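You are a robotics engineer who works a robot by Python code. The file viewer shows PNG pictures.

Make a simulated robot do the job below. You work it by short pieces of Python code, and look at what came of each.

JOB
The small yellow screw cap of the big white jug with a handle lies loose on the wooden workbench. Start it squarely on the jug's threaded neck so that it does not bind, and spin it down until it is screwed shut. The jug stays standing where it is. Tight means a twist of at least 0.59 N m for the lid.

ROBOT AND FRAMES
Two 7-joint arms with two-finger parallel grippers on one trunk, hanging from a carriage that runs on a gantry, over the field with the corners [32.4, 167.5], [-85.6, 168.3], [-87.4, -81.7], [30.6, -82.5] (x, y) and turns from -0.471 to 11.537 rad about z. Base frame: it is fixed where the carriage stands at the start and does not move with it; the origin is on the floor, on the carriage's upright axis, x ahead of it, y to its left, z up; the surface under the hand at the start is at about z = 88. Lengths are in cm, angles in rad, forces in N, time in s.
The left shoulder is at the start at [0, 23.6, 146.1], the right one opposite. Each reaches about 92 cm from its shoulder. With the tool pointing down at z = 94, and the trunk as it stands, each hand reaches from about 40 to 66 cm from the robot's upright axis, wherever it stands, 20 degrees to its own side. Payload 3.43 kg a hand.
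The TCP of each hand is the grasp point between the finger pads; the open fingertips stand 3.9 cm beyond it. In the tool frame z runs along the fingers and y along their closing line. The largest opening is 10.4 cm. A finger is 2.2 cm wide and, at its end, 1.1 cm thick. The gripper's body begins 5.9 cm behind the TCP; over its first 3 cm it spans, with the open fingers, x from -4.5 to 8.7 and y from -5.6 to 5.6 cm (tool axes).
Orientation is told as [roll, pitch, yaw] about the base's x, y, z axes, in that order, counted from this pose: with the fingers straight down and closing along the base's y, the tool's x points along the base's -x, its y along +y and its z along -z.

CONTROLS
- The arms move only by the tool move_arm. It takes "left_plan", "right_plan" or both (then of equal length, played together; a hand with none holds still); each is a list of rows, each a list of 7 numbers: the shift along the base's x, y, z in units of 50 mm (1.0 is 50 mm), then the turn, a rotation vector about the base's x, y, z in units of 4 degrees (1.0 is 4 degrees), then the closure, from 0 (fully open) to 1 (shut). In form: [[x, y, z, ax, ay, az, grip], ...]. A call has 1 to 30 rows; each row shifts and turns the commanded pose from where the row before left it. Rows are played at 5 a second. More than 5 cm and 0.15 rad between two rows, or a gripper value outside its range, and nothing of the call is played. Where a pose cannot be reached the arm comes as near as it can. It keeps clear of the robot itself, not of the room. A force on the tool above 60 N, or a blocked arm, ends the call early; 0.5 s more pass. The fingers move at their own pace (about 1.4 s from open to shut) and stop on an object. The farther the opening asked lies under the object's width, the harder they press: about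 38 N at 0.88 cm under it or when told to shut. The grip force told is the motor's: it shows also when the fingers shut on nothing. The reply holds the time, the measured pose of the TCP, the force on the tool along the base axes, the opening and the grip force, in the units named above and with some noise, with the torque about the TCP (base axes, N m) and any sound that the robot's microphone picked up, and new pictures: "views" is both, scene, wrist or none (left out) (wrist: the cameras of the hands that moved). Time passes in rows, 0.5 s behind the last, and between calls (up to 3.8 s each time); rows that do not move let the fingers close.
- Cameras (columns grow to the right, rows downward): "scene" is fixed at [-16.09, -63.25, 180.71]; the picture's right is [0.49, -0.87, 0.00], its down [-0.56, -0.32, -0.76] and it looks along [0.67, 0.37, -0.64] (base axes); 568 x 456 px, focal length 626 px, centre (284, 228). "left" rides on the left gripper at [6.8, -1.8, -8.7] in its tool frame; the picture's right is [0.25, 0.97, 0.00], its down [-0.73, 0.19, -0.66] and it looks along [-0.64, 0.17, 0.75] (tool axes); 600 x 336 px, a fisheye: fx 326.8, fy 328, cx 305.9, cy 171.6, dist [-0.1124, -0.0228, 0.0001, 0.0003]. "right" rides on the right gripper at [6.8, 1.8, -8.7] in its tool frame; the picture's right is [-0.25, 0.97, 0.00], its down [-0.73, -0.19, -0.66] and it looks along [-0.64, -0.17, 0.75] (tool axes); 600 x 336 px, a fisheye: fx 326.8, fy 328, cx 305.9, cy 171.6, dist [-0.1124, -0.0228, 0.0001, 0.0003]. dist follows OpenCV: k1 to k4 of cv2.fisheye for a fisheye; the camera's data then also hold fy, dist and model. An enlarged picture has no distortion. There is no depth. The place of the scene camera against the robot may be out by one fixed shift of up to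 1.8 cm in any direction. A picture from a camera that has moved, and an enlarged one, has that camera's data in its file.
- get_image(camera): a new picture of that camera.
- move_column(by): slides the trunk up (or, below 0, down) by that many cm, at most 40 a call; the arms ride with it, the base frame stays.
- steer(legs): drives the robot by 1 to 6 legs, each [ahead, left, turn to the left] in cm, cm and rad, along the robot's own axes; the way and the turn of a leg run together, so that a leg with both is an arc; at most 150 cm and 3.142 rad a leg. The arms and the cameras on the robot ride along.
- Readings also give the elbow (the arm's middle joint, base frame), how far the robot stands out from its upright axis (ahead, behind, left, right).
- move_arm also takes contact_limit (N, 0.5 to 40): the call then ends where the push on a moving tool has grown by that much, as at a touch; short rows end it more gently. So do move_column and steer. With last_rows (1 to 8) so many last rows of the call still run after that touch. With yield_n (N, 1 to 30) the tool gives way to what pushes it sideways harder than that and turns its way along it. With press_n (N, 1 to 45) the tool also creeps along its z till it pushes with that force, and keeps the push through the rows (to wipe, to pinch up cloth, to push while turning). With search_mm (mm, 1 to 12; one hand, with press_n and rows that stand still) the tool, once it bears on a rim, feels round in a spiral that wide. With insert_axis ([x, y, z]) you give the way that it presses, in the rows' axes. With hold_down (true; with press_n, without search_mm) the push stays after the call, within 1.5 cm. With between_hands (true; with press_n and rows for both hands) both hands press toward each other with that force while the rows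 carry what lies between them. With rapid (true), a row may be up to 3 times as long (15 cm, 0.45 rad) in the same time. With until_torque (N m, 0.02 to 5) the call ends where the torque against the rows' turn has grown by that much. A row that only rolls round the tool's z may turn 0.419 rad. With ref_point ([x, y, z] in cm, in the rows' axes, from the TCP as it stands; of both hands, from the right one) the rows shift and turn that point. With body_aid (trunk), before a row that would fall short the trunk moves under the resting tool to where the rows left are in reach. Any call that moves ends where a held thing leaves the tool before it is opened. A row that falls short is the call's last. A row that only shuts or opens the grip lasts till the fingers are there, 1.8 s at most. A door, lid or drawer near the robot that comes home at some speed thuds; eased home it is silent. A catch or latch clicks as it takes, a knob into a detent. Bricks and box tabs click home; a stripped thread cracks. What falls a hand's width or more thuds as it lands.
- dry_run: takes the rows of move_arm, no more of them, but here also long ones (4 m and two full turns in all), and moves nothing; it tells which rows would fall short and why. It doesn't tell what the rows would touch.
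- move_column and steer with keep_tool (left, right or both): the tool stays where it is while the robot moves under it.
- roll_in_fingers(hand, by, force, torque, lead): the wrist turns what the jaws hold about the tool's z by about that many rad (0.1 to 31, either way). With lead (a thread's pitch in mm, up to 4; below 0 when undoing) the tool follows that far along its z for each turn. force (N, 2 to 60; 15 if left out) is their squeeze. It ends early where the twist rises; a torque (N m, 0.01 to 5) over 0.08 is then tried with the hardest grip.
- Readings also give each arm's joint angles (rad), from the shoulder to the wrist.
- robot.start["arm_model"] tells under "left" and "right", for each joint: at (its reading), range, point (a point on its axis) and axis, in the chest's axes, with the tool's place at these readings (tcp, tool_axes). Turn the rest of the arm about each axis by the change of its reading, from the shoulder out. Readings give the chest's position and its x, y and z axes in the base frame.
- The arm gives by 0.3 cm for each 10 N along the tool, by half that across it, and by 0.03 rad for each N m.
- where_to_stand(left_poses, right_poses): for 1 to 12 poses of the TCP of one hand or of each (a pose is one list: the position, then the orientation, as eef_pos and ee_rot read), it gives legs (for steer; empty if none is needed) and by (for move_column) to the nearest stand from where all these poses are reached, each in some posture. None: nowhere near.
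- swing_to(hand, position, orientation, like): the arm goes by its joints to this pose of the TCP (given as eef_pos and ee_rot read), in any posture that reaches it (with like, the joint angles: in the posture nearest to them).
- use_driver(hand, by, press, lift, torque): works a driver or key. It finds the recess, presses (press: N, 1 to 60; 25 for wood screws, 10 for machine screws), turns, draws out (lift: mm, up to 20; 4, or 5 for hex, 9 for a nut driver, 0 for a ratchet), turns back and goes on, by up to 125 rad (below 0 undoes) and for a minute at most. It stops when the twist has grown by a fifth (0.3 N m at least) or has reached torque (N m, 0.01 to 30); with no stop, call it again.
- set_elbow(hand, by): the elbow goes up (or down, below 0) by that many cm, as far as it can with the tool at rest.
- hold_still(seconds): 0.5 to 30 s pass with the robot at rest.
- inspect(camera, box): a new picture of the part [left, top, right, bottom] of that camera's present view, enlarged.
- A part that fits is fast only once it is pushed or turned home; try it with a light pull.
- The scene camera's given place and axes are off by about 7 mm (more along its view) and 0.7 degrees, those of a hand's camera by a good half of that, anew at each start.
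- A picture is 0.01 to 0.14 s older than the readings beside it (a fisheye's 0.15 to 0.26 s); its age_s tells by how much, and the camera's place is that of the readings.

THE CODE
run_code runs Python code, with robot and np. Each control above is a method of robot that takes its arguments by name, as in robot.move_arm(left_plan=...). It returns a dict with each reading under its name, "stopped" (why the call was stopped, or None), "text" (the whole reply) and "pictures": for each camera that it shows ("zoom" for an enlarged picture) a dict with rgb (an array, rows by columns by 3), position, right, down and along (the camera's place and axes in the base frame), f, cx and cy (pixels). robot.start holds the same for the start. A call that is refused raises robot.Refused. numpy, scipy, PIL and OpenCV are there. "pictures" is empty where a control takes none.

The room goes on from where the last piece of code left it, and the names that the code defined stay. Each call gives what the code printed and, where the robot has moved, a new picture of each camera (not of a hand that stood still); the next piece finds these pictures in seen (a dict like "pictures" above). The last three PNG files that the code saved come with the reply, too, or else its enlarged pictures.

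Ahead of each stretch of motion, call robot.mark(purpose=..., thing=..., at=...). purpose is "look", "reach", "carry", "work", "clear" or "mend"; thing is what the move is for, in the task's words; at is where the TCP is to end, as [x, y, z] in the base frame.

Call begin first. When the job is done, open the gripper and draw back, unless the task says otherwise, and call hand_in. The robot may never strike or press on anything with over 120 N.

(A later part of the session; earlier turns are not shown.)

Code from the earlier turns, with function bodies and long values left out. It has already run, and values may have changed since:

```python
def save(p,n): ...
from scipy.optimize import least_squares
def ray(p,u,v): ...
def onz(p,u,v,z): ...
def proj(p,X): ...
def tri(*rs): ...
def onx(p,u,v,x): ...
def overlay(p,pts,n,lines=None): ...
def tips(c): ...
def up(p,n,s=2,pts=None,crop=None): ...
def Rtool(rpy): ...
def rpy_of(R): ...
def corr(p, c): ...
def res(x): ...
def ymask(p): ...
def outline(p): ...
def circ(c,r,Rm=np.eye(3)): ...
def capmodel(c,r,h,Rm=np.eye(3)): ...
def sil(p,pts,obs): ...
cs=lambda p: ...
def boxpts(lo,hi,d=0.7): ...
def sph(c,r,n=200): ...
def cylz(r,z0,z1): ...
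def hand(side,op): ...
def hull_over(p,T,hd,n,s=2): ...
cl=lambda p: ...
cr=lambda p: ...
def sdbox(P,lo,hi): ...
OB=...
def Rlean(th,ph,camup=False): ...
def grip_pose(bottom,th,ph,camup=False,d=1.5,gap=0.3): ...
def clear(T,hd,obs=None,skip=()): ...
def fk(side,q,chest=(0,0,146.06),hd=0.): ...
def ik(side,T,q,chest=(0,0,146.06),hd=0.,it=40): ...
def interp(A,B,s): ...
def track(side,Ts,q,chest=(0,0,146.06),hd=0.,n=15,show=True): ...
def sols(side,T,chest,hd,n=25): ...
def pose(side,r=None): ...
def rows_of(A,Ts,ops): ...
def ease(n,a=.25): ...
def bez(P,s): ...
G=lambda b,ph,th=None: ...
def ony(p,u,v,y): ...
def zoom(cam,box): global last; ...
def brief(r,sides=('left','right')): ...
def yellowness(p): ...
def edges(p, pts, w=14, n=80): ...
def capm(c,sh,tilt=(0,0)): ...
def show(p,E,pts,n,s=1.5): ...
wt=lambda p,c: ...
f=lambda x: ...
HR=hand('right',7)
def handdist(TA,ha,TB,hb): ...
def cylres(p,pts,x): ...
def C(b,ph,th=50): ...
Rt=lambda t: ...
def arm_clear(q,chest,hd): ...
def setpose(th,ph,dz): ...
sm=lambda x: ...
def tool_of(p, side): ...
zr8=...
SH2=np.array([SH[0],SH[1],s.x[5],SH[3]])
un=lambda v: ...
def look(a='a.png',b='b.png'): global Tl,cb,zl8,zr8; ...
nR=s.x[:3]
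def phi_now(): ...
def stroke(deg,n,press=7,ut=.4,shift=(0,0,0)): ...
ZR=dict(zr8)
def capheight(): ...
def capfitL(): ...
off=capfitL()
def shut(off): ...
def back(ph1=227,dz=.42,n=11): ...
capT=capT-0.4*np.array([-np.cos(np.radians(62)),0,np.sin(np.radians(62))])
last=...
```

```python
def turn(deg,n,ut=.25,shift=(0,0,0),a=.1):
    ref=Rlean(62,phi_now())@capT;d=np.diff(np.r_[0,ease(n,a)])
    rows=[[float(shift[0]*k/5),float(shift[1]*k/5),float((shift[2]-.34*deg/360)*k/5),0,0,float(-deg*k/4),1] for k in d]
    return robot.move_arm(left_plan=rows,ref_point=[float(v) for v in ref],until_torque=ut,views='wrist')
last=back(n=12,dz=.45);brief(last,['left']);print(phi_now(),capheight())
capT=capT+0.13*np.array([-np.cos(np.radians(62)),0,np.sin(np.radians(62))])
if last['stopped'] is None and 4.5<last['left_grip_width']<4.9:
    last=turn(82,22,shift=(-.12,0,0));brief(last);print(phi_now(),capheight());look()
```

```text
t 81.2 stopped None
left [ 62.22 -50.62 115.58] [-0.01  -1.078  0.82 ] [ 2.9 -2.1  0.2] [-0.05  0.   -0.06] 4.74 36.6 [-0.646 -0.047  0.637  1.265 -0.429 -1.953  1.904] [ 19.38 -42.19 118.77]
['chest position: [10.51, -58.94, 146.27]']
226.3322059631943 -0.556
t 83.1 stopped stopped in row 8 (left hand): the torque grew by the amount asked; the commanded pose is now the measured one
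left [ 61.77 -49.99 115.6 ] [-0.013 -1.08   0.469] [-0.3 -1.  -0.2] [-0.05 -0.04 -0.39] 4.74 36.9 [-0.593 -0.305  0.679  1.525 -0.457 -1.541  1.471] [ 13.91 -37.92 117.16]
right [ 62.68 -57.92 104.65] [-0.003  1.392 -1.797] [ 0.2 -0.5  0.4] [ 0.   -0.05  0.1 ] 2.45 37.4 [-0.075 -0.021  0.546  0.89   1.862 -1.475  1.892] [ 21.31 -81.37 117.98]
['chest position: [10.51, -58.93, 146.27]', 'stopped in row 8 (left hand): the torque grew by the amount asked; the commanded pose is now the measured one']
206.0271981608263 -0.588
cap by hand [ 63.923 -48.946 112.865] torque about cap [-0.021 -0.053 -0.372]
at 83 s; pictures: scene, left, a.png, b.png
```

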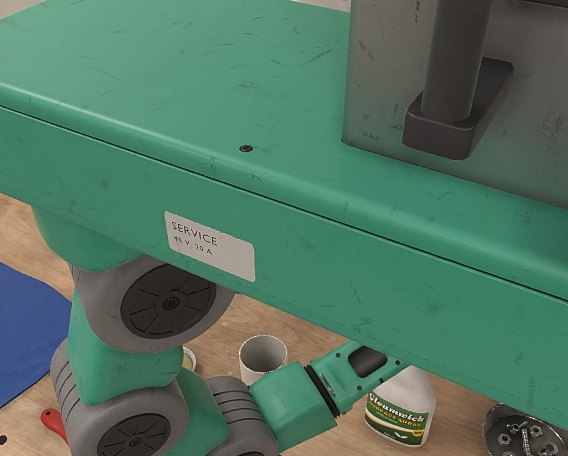

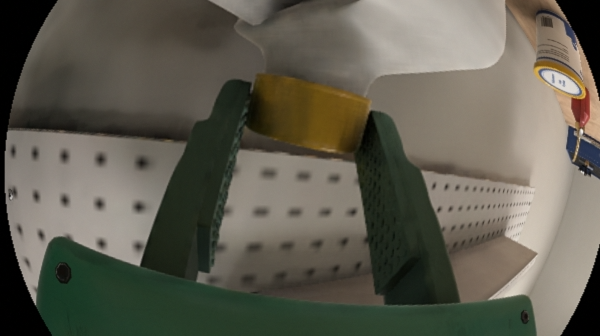

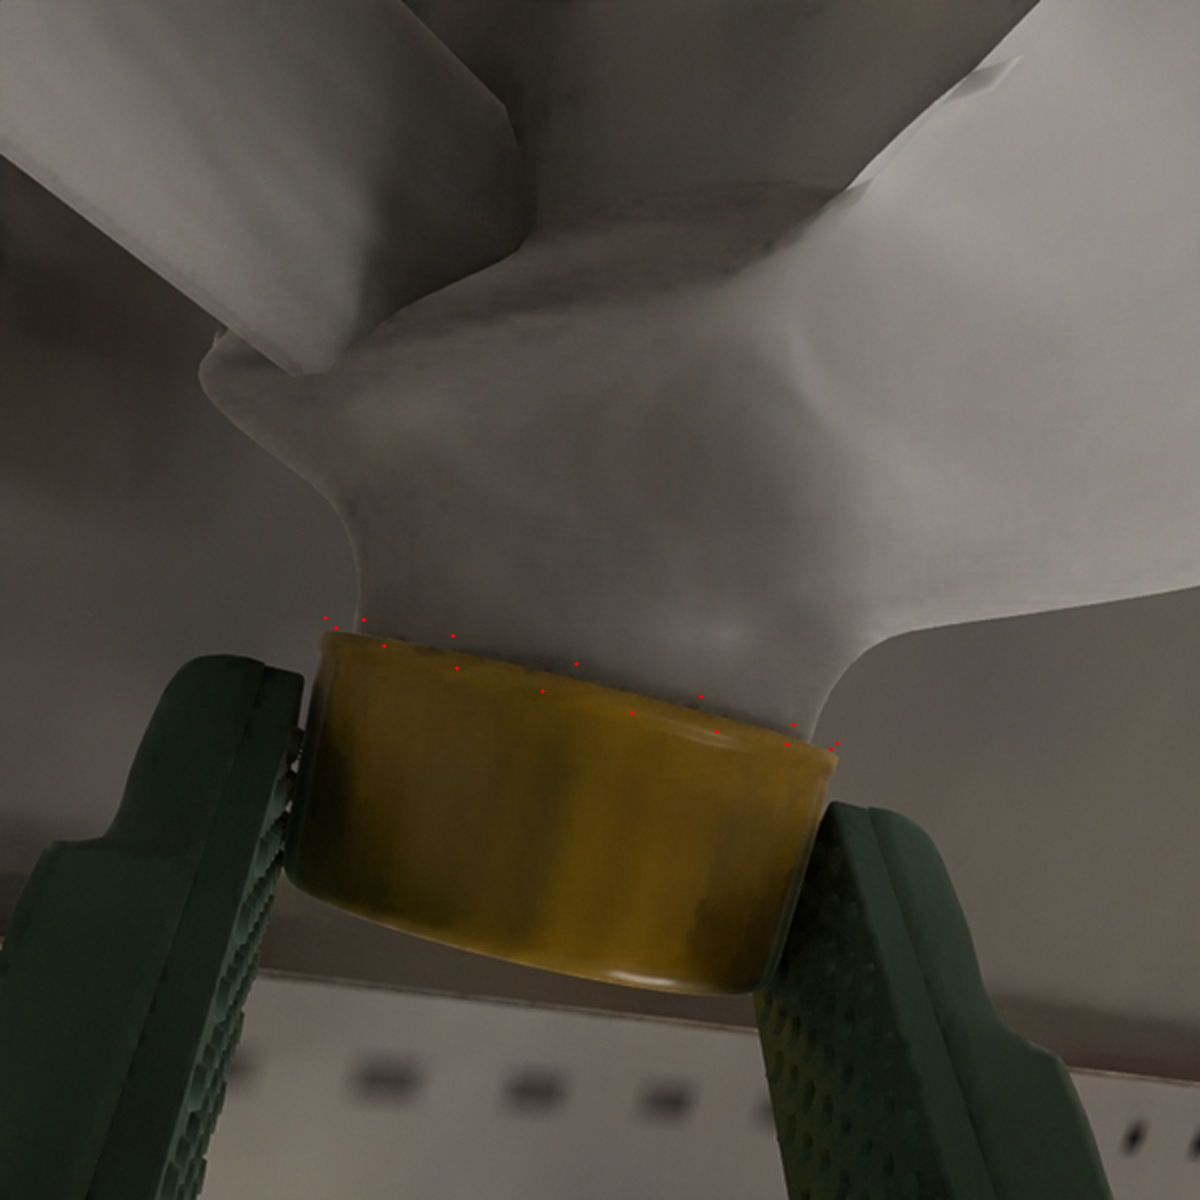

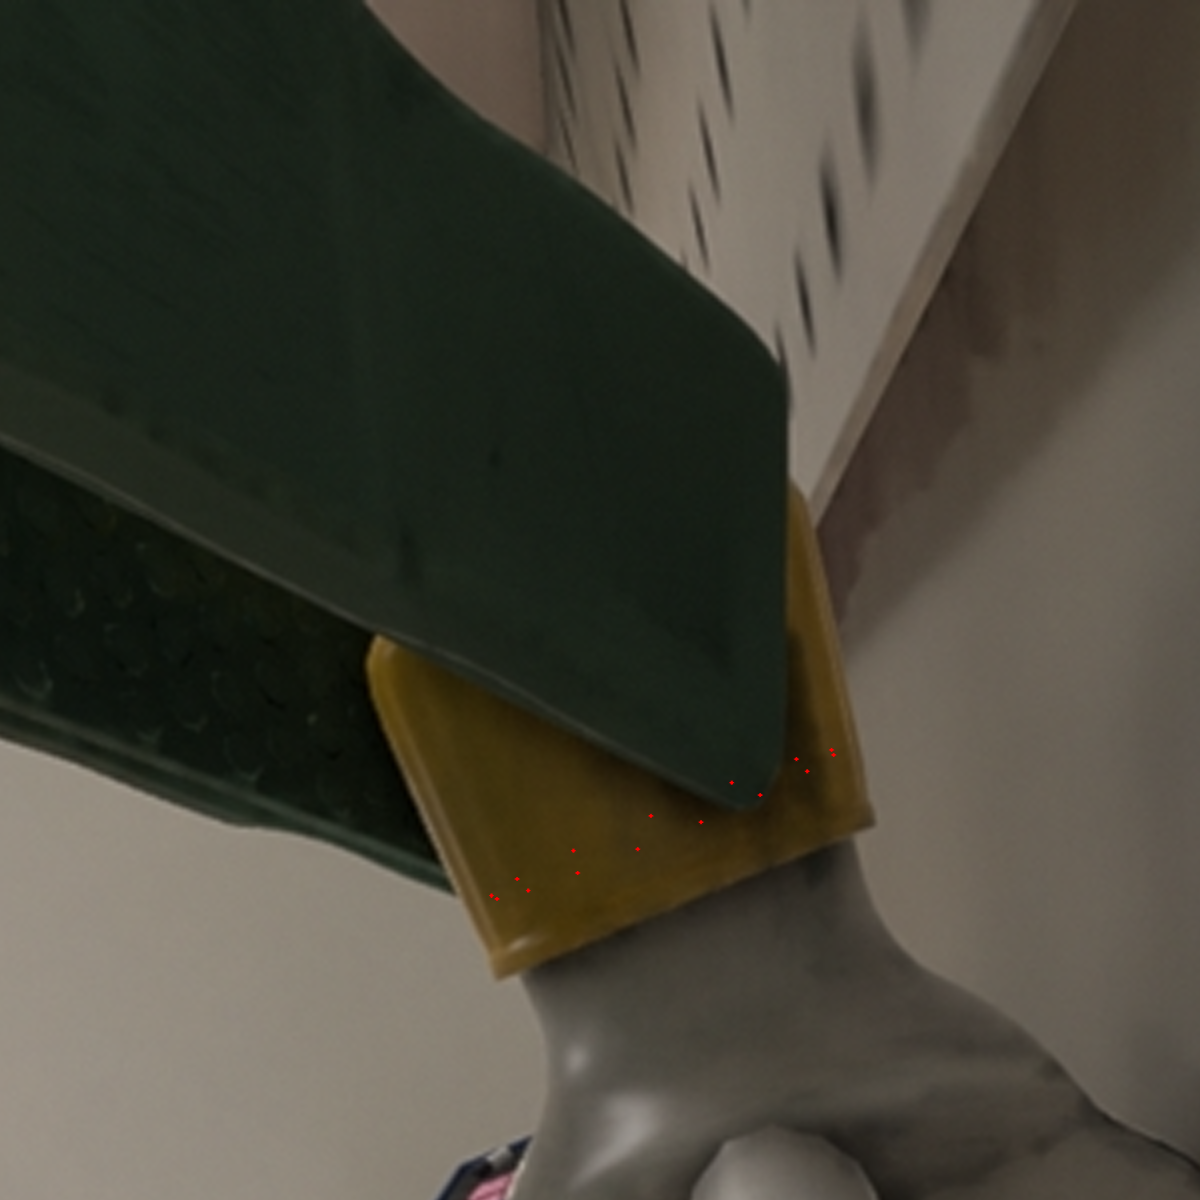

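```python
def twist():
    Tl=pose('left');F=np.array(last['left_contact_force']);return float((np.array(last['left_ft_torque'])+np.cross(-(Tl[1]@capT)/100,F))[2])
def nudge(deg,n):
    ref=Rlean(62,phi_now())@capT
    return robot.move_arm(left_plan=[[0,0,0,0,0,-deg/n/4,1]]*n,ref_point=[float(v) for v in ref],views='none')
last=nudge(5,4);brief(last);print(phi_now(),twist(),capheight())
```

```text
t 84.2 stopped None
left [ 61.67 -49.77 115.71] [-0.02  -1.078  0.422] [-2.2 -1.9 -0.1] [0.01 0.06 0.64] 4.74 36.7 [-0.576 -0.337  0.682  1.559 -0.445 -1.478  1.403] [ 13.18 -37.24 117.15]
right [ 62.66 -57.88 104.52] [-0.002  1.394 -1.804] [-0.4  0.5  0. ] [-0.12  0.05 -0.13] 2.45 38.3 [-0.077 -0.026  0.548  0.895  1.859 -1.466  1.89 ] [ 21.21 -81.64 117.83]
['chest position: [10.47, -58.93, 146.27]']
202.87818997797208 0.6616849964813775 -0.59
at 84 s; pictures: scene, 139_zoom.png
```

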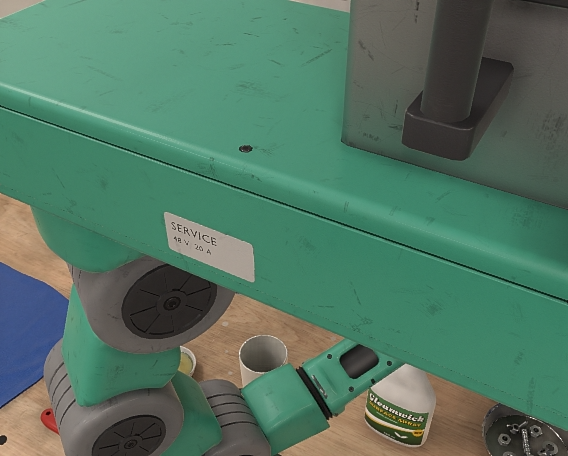

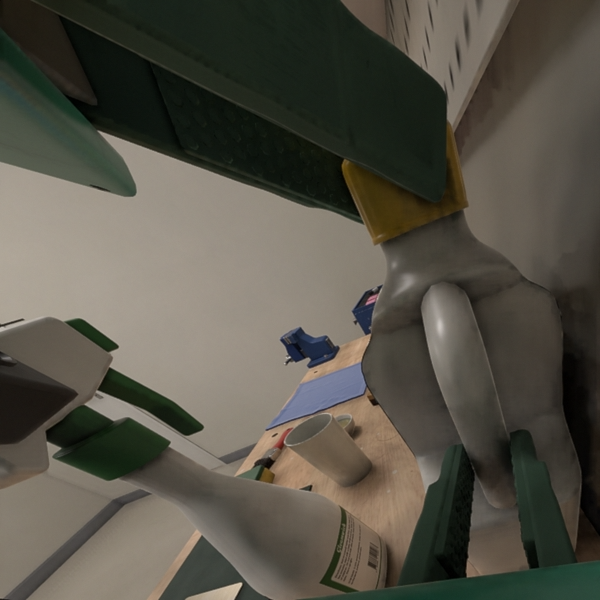

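```python
last=nudge(2,2);brief(last);print(phi_now(),twist(),capheight())
```

```text
t 84.9 stopped None
left [ 61.56 -49.78 115.62] [-0.021 -1.076  0.384] [-0.9 -3.9  0.7] [0.   0.04 0.65] 4.74 37.2 [-0.565 -0.36   0.684  1.58  -0.433 -1.44   1.356] [ 13.04 -36.83 116.74]
right [ 62.65 -57.88 104.52] [-0.002  1.394 -1.804] [-1.   1.7  1. ] [-0.07  0.05 -0.05] 2.45 38.0 [-0.077 -0.028  0.548  0.897  1.859 -1.464  1.89 ] [ 21.26 -81.36 117.79]
['chest position: [10.48, -58.95, 146.27]']
200.63445385922282 0.7296447364121268 -0.593
at 85 s; pictures: scene, 142_zoom.png
```

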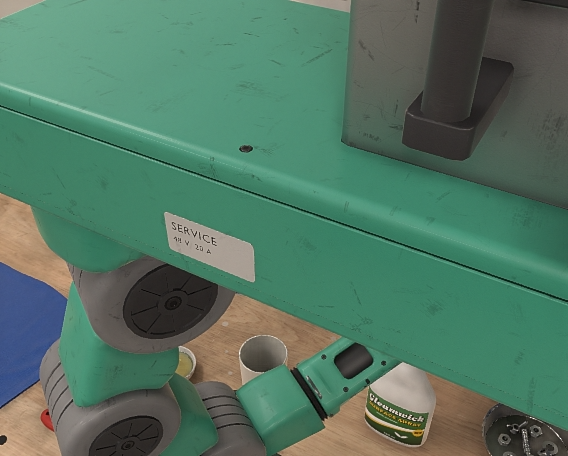

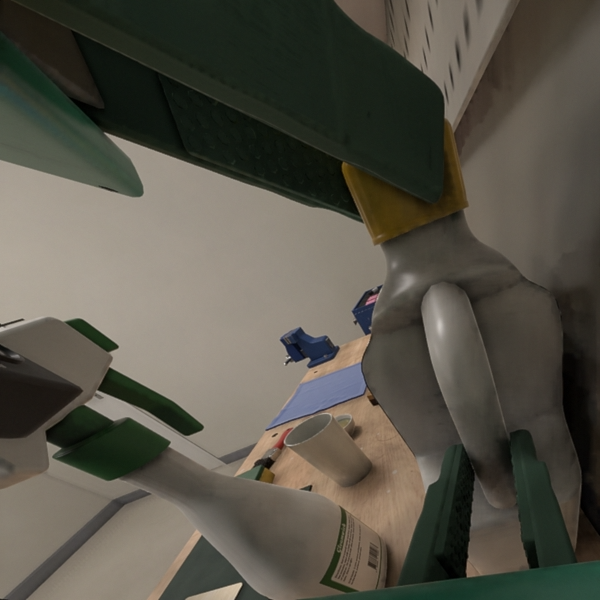

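```python
last=nudge(3,3);brief(last);print(phi_now(),twist(),capheight());look()
```

```text
t 85.8 stopped None
left [ 61.63 -49.5  115.76] [-0.017 -1.075  0.334] [ 0.5 -4.  -0.3] [0.05 0.08 0.74] 4.74 37.0 [-0.548 -0.387  0.688  1.606 -0.41  -1.386  1.286] [ 12.19 -36.44 117.  ]
right [ 62.65 -57.88 104.52] [-0.002  1.394 -1.804] [-2.5  2.   1.5] [-0.11  0.04 -0.04] 2.45 38.0 [-0.077 -0.028  0.548  0.897  1.859 -1.464  1.89 ] [ 21.26 -81.36 117.79]
['chest position: [10.48, -58.95, 146.27]']
198.02945553091575 0.8342371846661524 -0.598
cap by hand [ 63.895 -48.773 113.013] torque about cap [0.162 0.087 0.834]
at 86 s; pictures: scene, left, a.png, b.png
```

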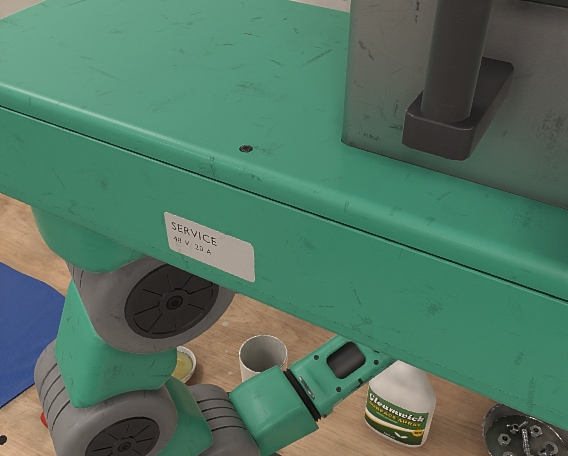

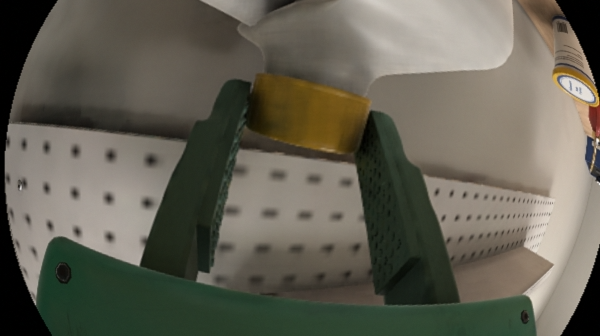

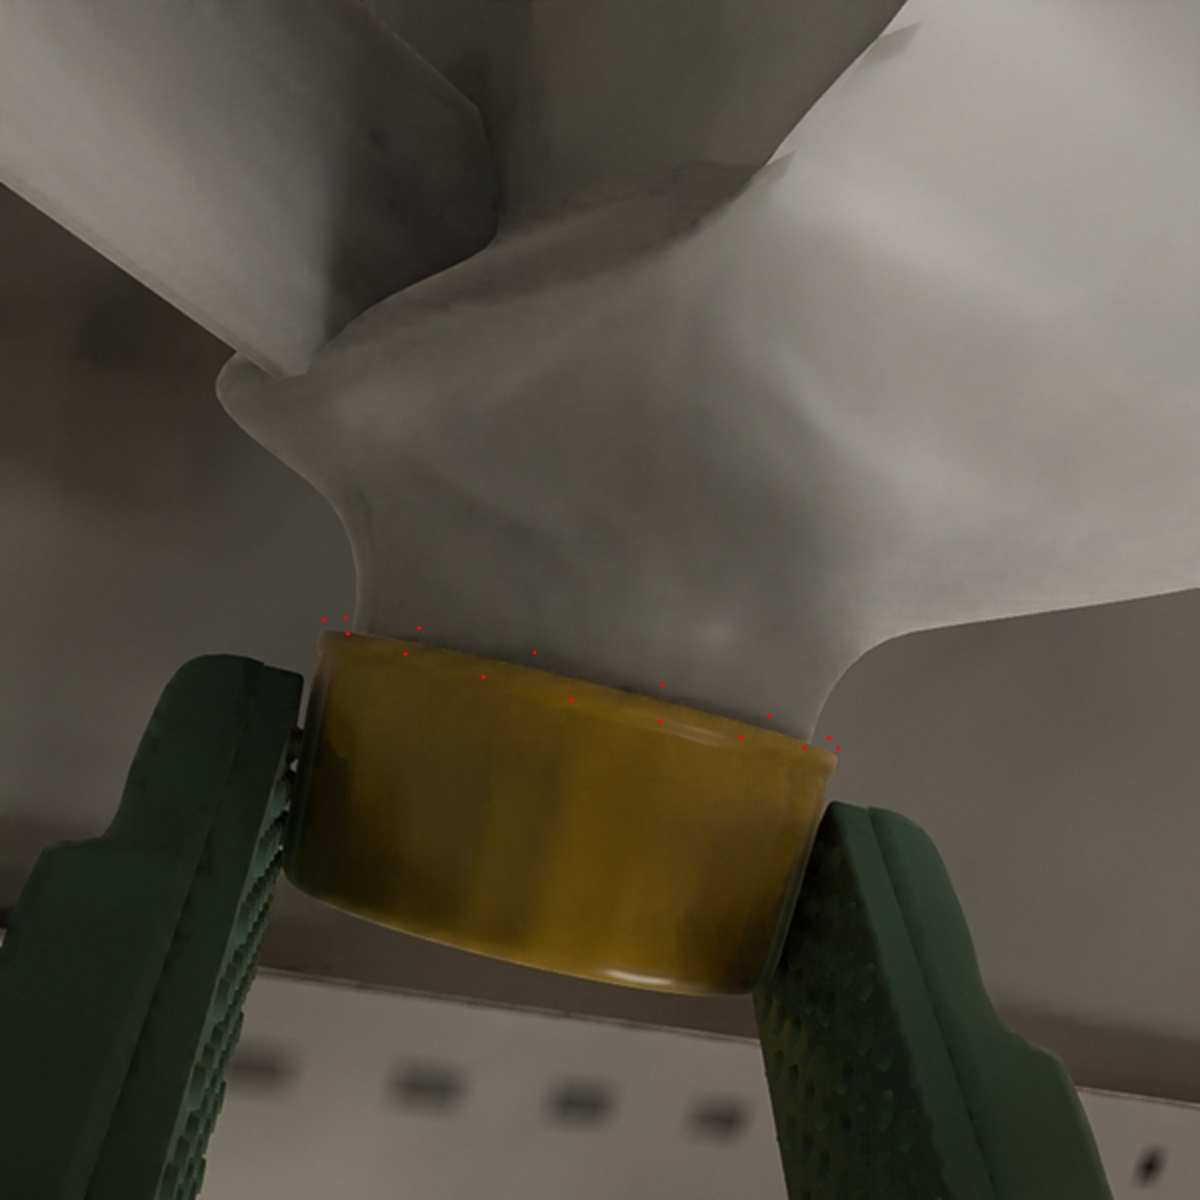

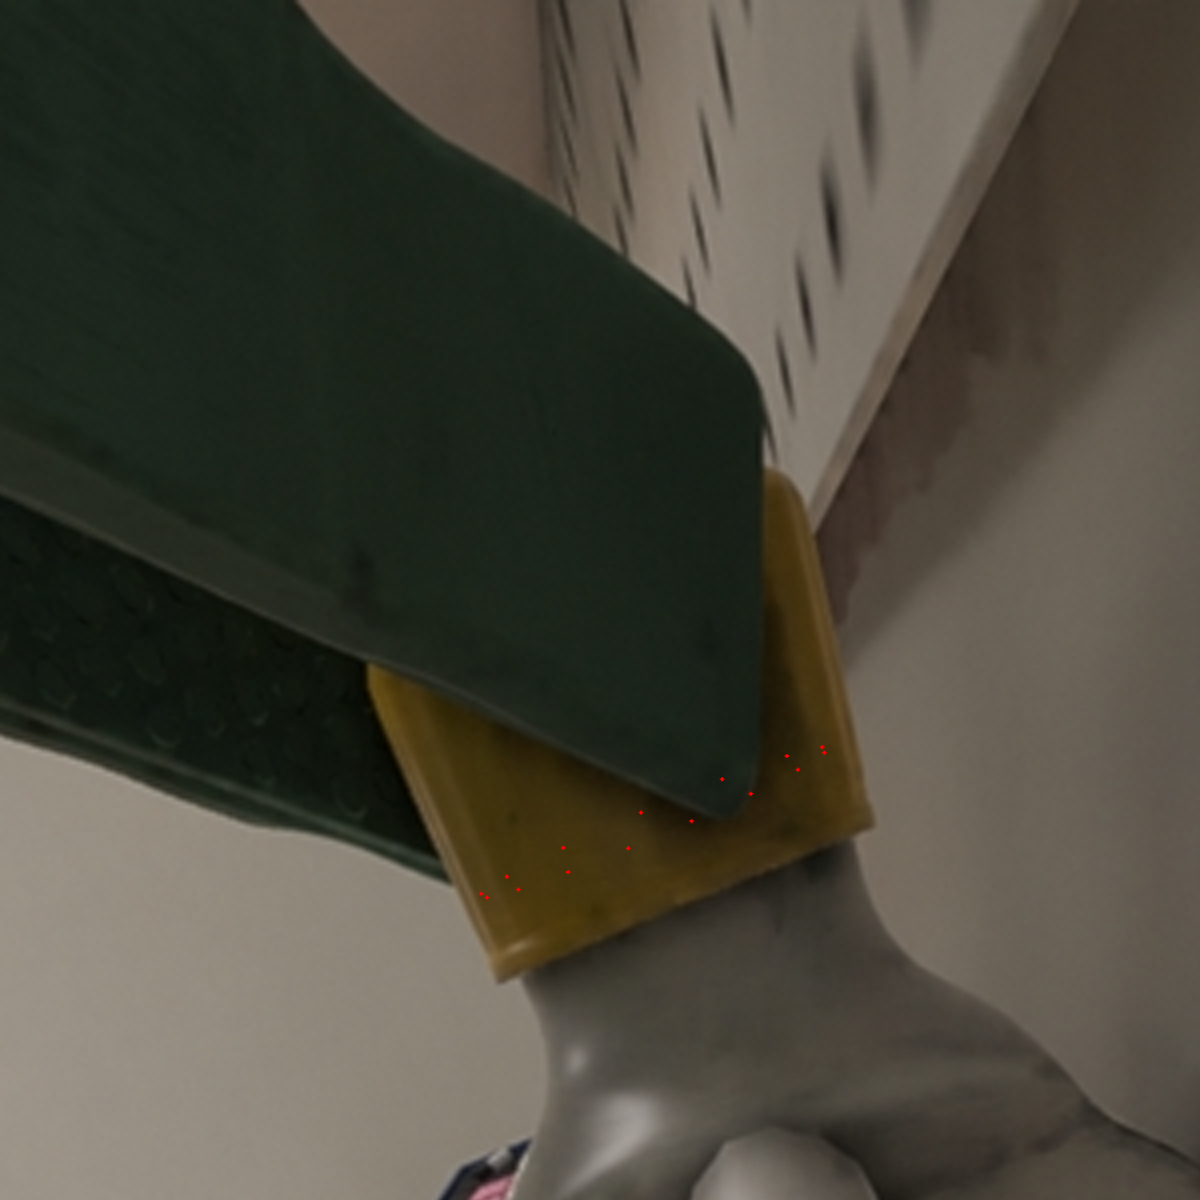

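```python
A=pose('left');AR=pose('right');ss=ease(10,.35)
BL=A[0]+[-9,-4,7.5];BRp=AR[0]-AR[1][:,2]*10+[-1,0,2.5]
TsL=[A]*3+[(bez([A[0],A[0]+[-2,-.6,5],BL],s),A[1]) for s in ss]+[(BL,A[1])]*2
TsR=[AR]*5+[(bez([AR[0],AR[0]-AR[1][:,2]*6,BRp],s),AR[1]) for s in ss]
ob={k:v for k,v in OB.items() if k!='neck'};H8=hand('left',8);H8['conn']=HR['conn']
cl_=[clear(T,H8,ob) for T in TsL];cr_=[clear(T,HR,ob) for T in TsR];hh=[handdist(a,H8,b,HR) for a,b in zip(TsL,TsR)]
print(cl_,cr_,hh,sep='\n')
rl=rows_of(A,TsL,[5.5,7]+[8]*13);rr=rows_of(AR,TsR,[0,0,3.4,5,5.5,5.5,5.5,6,6.5,7,7,7,7,7,7])
ok=min(c[0] for c in cl_ if c[2]!='jug')>2 and min(c[0] for c in cr_)>.8 and min(hh)>3
d=robot.dry_run(left_plan=rl,right_plan=rr)['text'];print(ok,d)
if ok and 'every row' in d:
    robot.mark(purpose='clear',thing='big white jug with its cap',at=[float(v) for v in BL])
    last=robot.move_arm(left_plan=rl,right_plan=rr,views='both');brief(last)
    zf=cl(zoom('left',[170,0,470,8]));up(zf,'a.png',2)
    zf2=cr(zoom('right',[90,0,380,8]));up(zf2,'b.png',2)
```

```text
[(1.6, 'fing', 'jug'), (1.6, 'fing', 'jug'), (1.6, 'fing', 'jug'), (1.9, 'fing', 'jug'), (2.7, 'fing', 'jug'), (2.7, 'cam', 'sprayhead'), (2.4, 'cam', 'sprayhead'), (2.7, 'cam', 'sprayhead'), (3.6, 'cam', 'sprayhead'), (4.6, 'cam', 'sprayhead'), (5.5, 'cam', 'sprayhead'), (6.2, 'cam', 'sprayhead'), (6.4, 'cam', 'sprayhead'), (6.4, 'cam', 'sprayhead'), (6.4, 'cam', 'sprayhead')]
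[(0.8, 'fing', 'jug'), (0.8, 'fing', 'jug'), (0.8, 'fing', 'jug'), (0.8, 'fing', 'jug'), (0.8, 'fing', 'jug'), (1.1, 'fing', 'jug'), (2.0, 'fing', 'juglow'), (2.4, 'fing', 'juglow'), (2.8, 'fing', 'juglow'), (3.5, 'fing', 'juglow'), (4.5, 'wrist', 'bins'), (5.1, 'link', 'bins'), (5.5, 'conn', 'bins'), (5.6, 'conn', 'bins'), (5.7, 'conn', 'bins')]
[8.1, 8.1, 8.1, 8.4, 9.1, 9.7, 10.6, 11.7, 12.7, 12.9, 13.0, 12.9, 12.6, 12.3, 12.3]
False every row is in reach
at 86 s; pictures: scene
```

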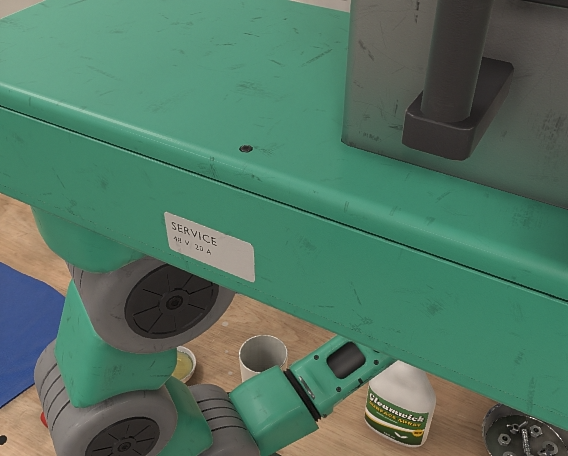

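```python
robot.mark(purpose='clear',thing='big white jug with its cap',at=[float(v) for v in BL])
last=robot.move_arm(left_plan=rl,right_plan=rr,views='both');brief(last)
zf=cl(zoom('left',[170,0,470,8]));up(zf,'a.png',2,circ([63.9,-48.75,112.9],2.38)[::6])
zf2=cr(zoom('right',[90,0,380,8]));up(zf2,'b.png',2,circ([63.9,-48.75,112.95],2.38)[::6])
```

```text
t 91.0 stopped None
left [ 52.72 -53.52 123.27] [-0.018 -1.078  0.312] [-0.7  0.3  0.3] [0.   0.04 0.  ] 7.97 0.1 [-0.777 -0.539  0.801  1.834 -0.36  -1.723  1.403] [  9.84 -34.67 117.81]
right [ 59.26 -67.49 108.83] [ 0.002  1.395 -1.803] [0.6 0.2 0.5] [ 0.   -0.03 -0.02] 7.01 0.0 [ 0.134 -0.232  0.684  1.086  1.939 -1.758  2.1  ] [ 17.25 -83.44 117.5 ]
['chest position: [10.5, -58.92, 146.27]']
at 91 s; pictures: scene, right, left, a.png, b.png
```

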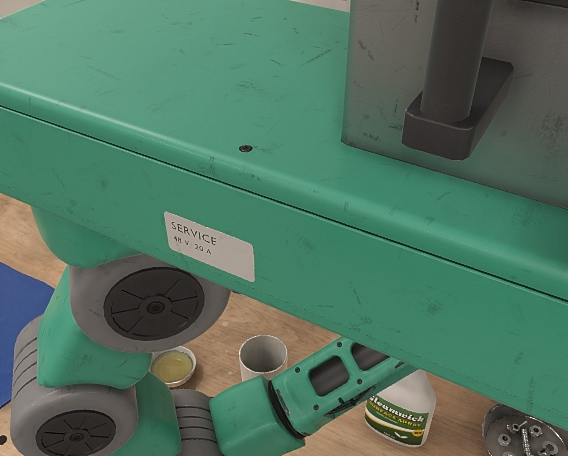

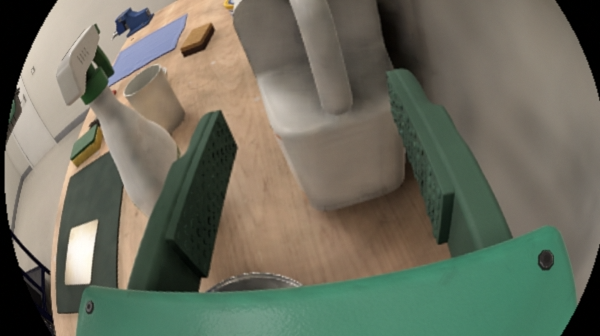

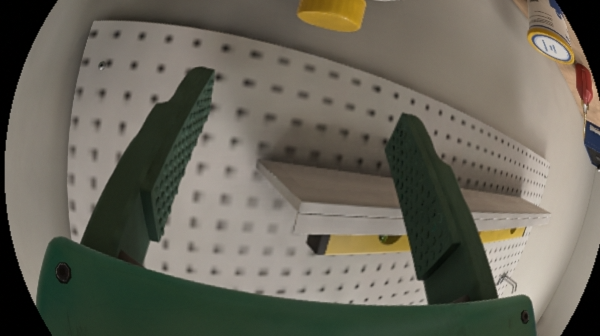

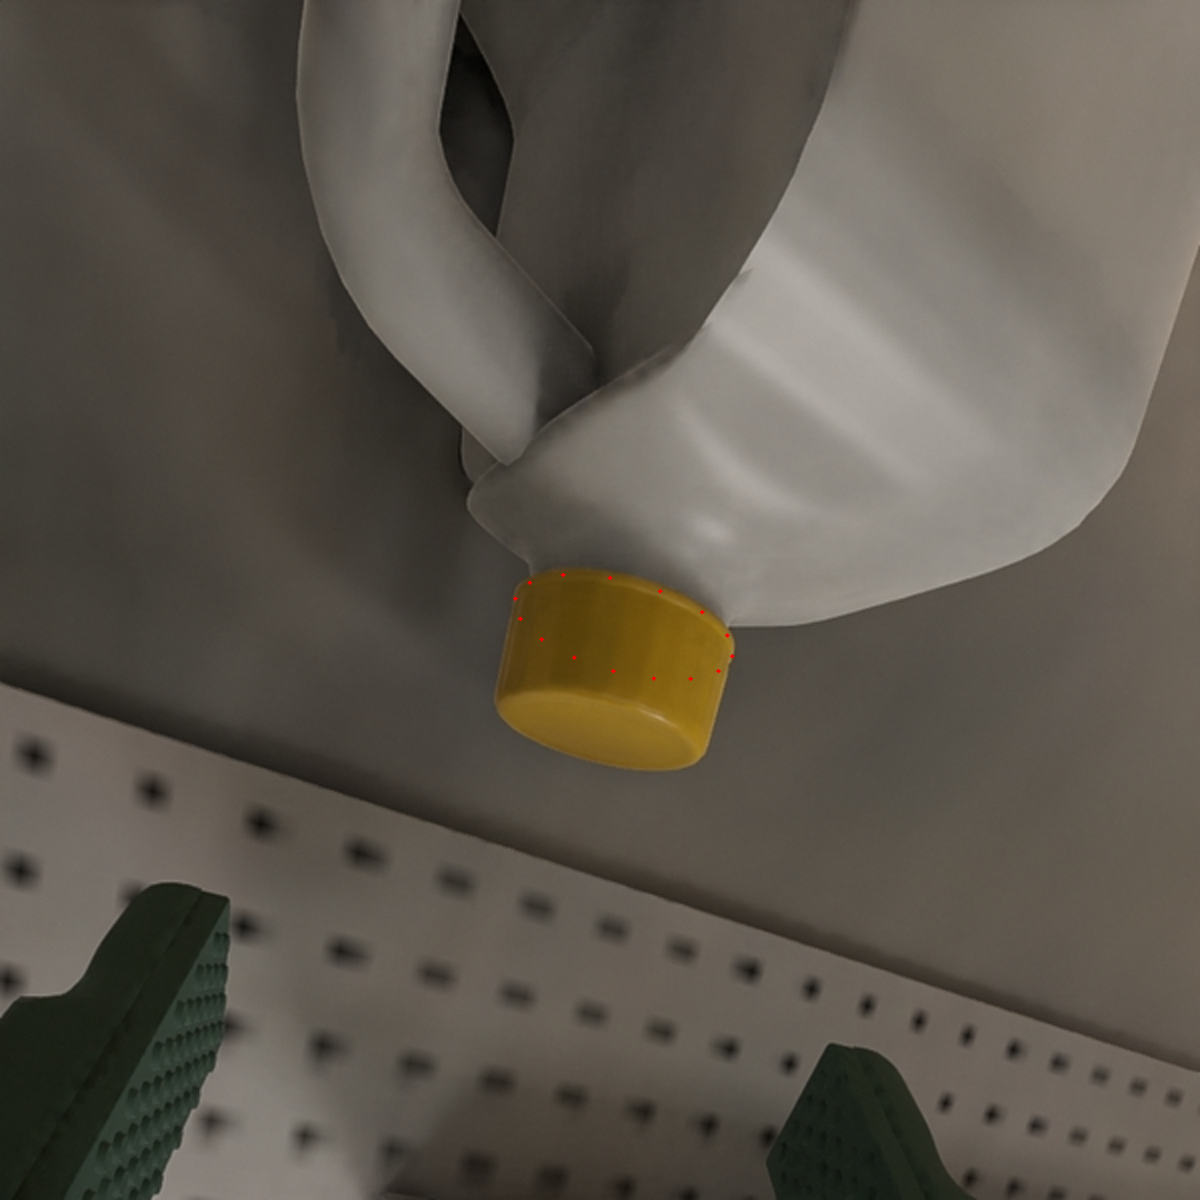

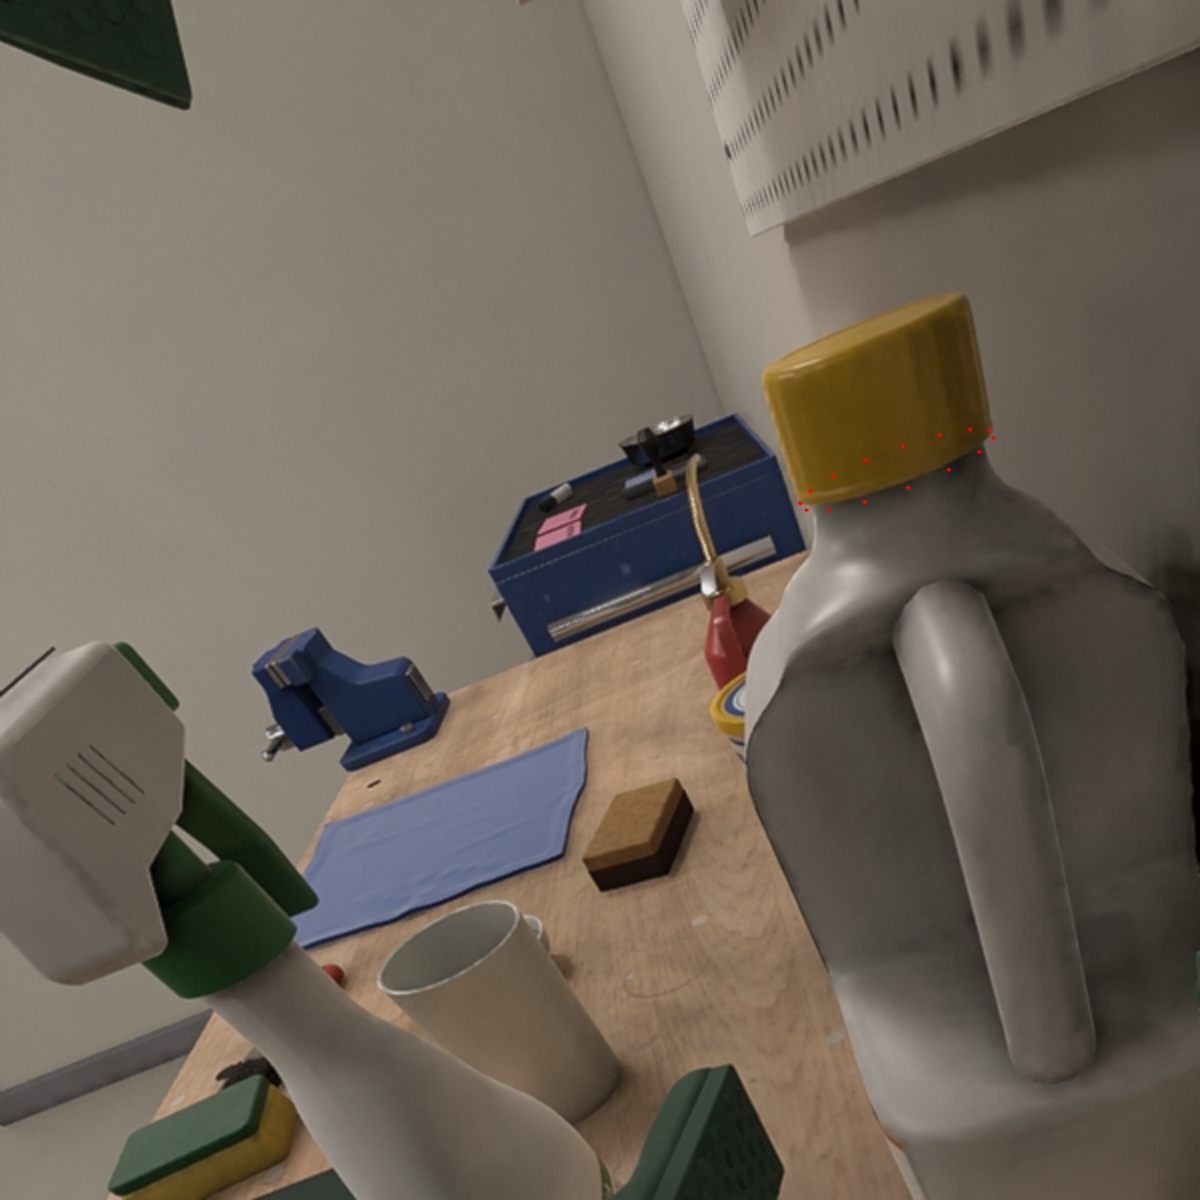

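Request:
hand_in()

```text
Handed in.
```

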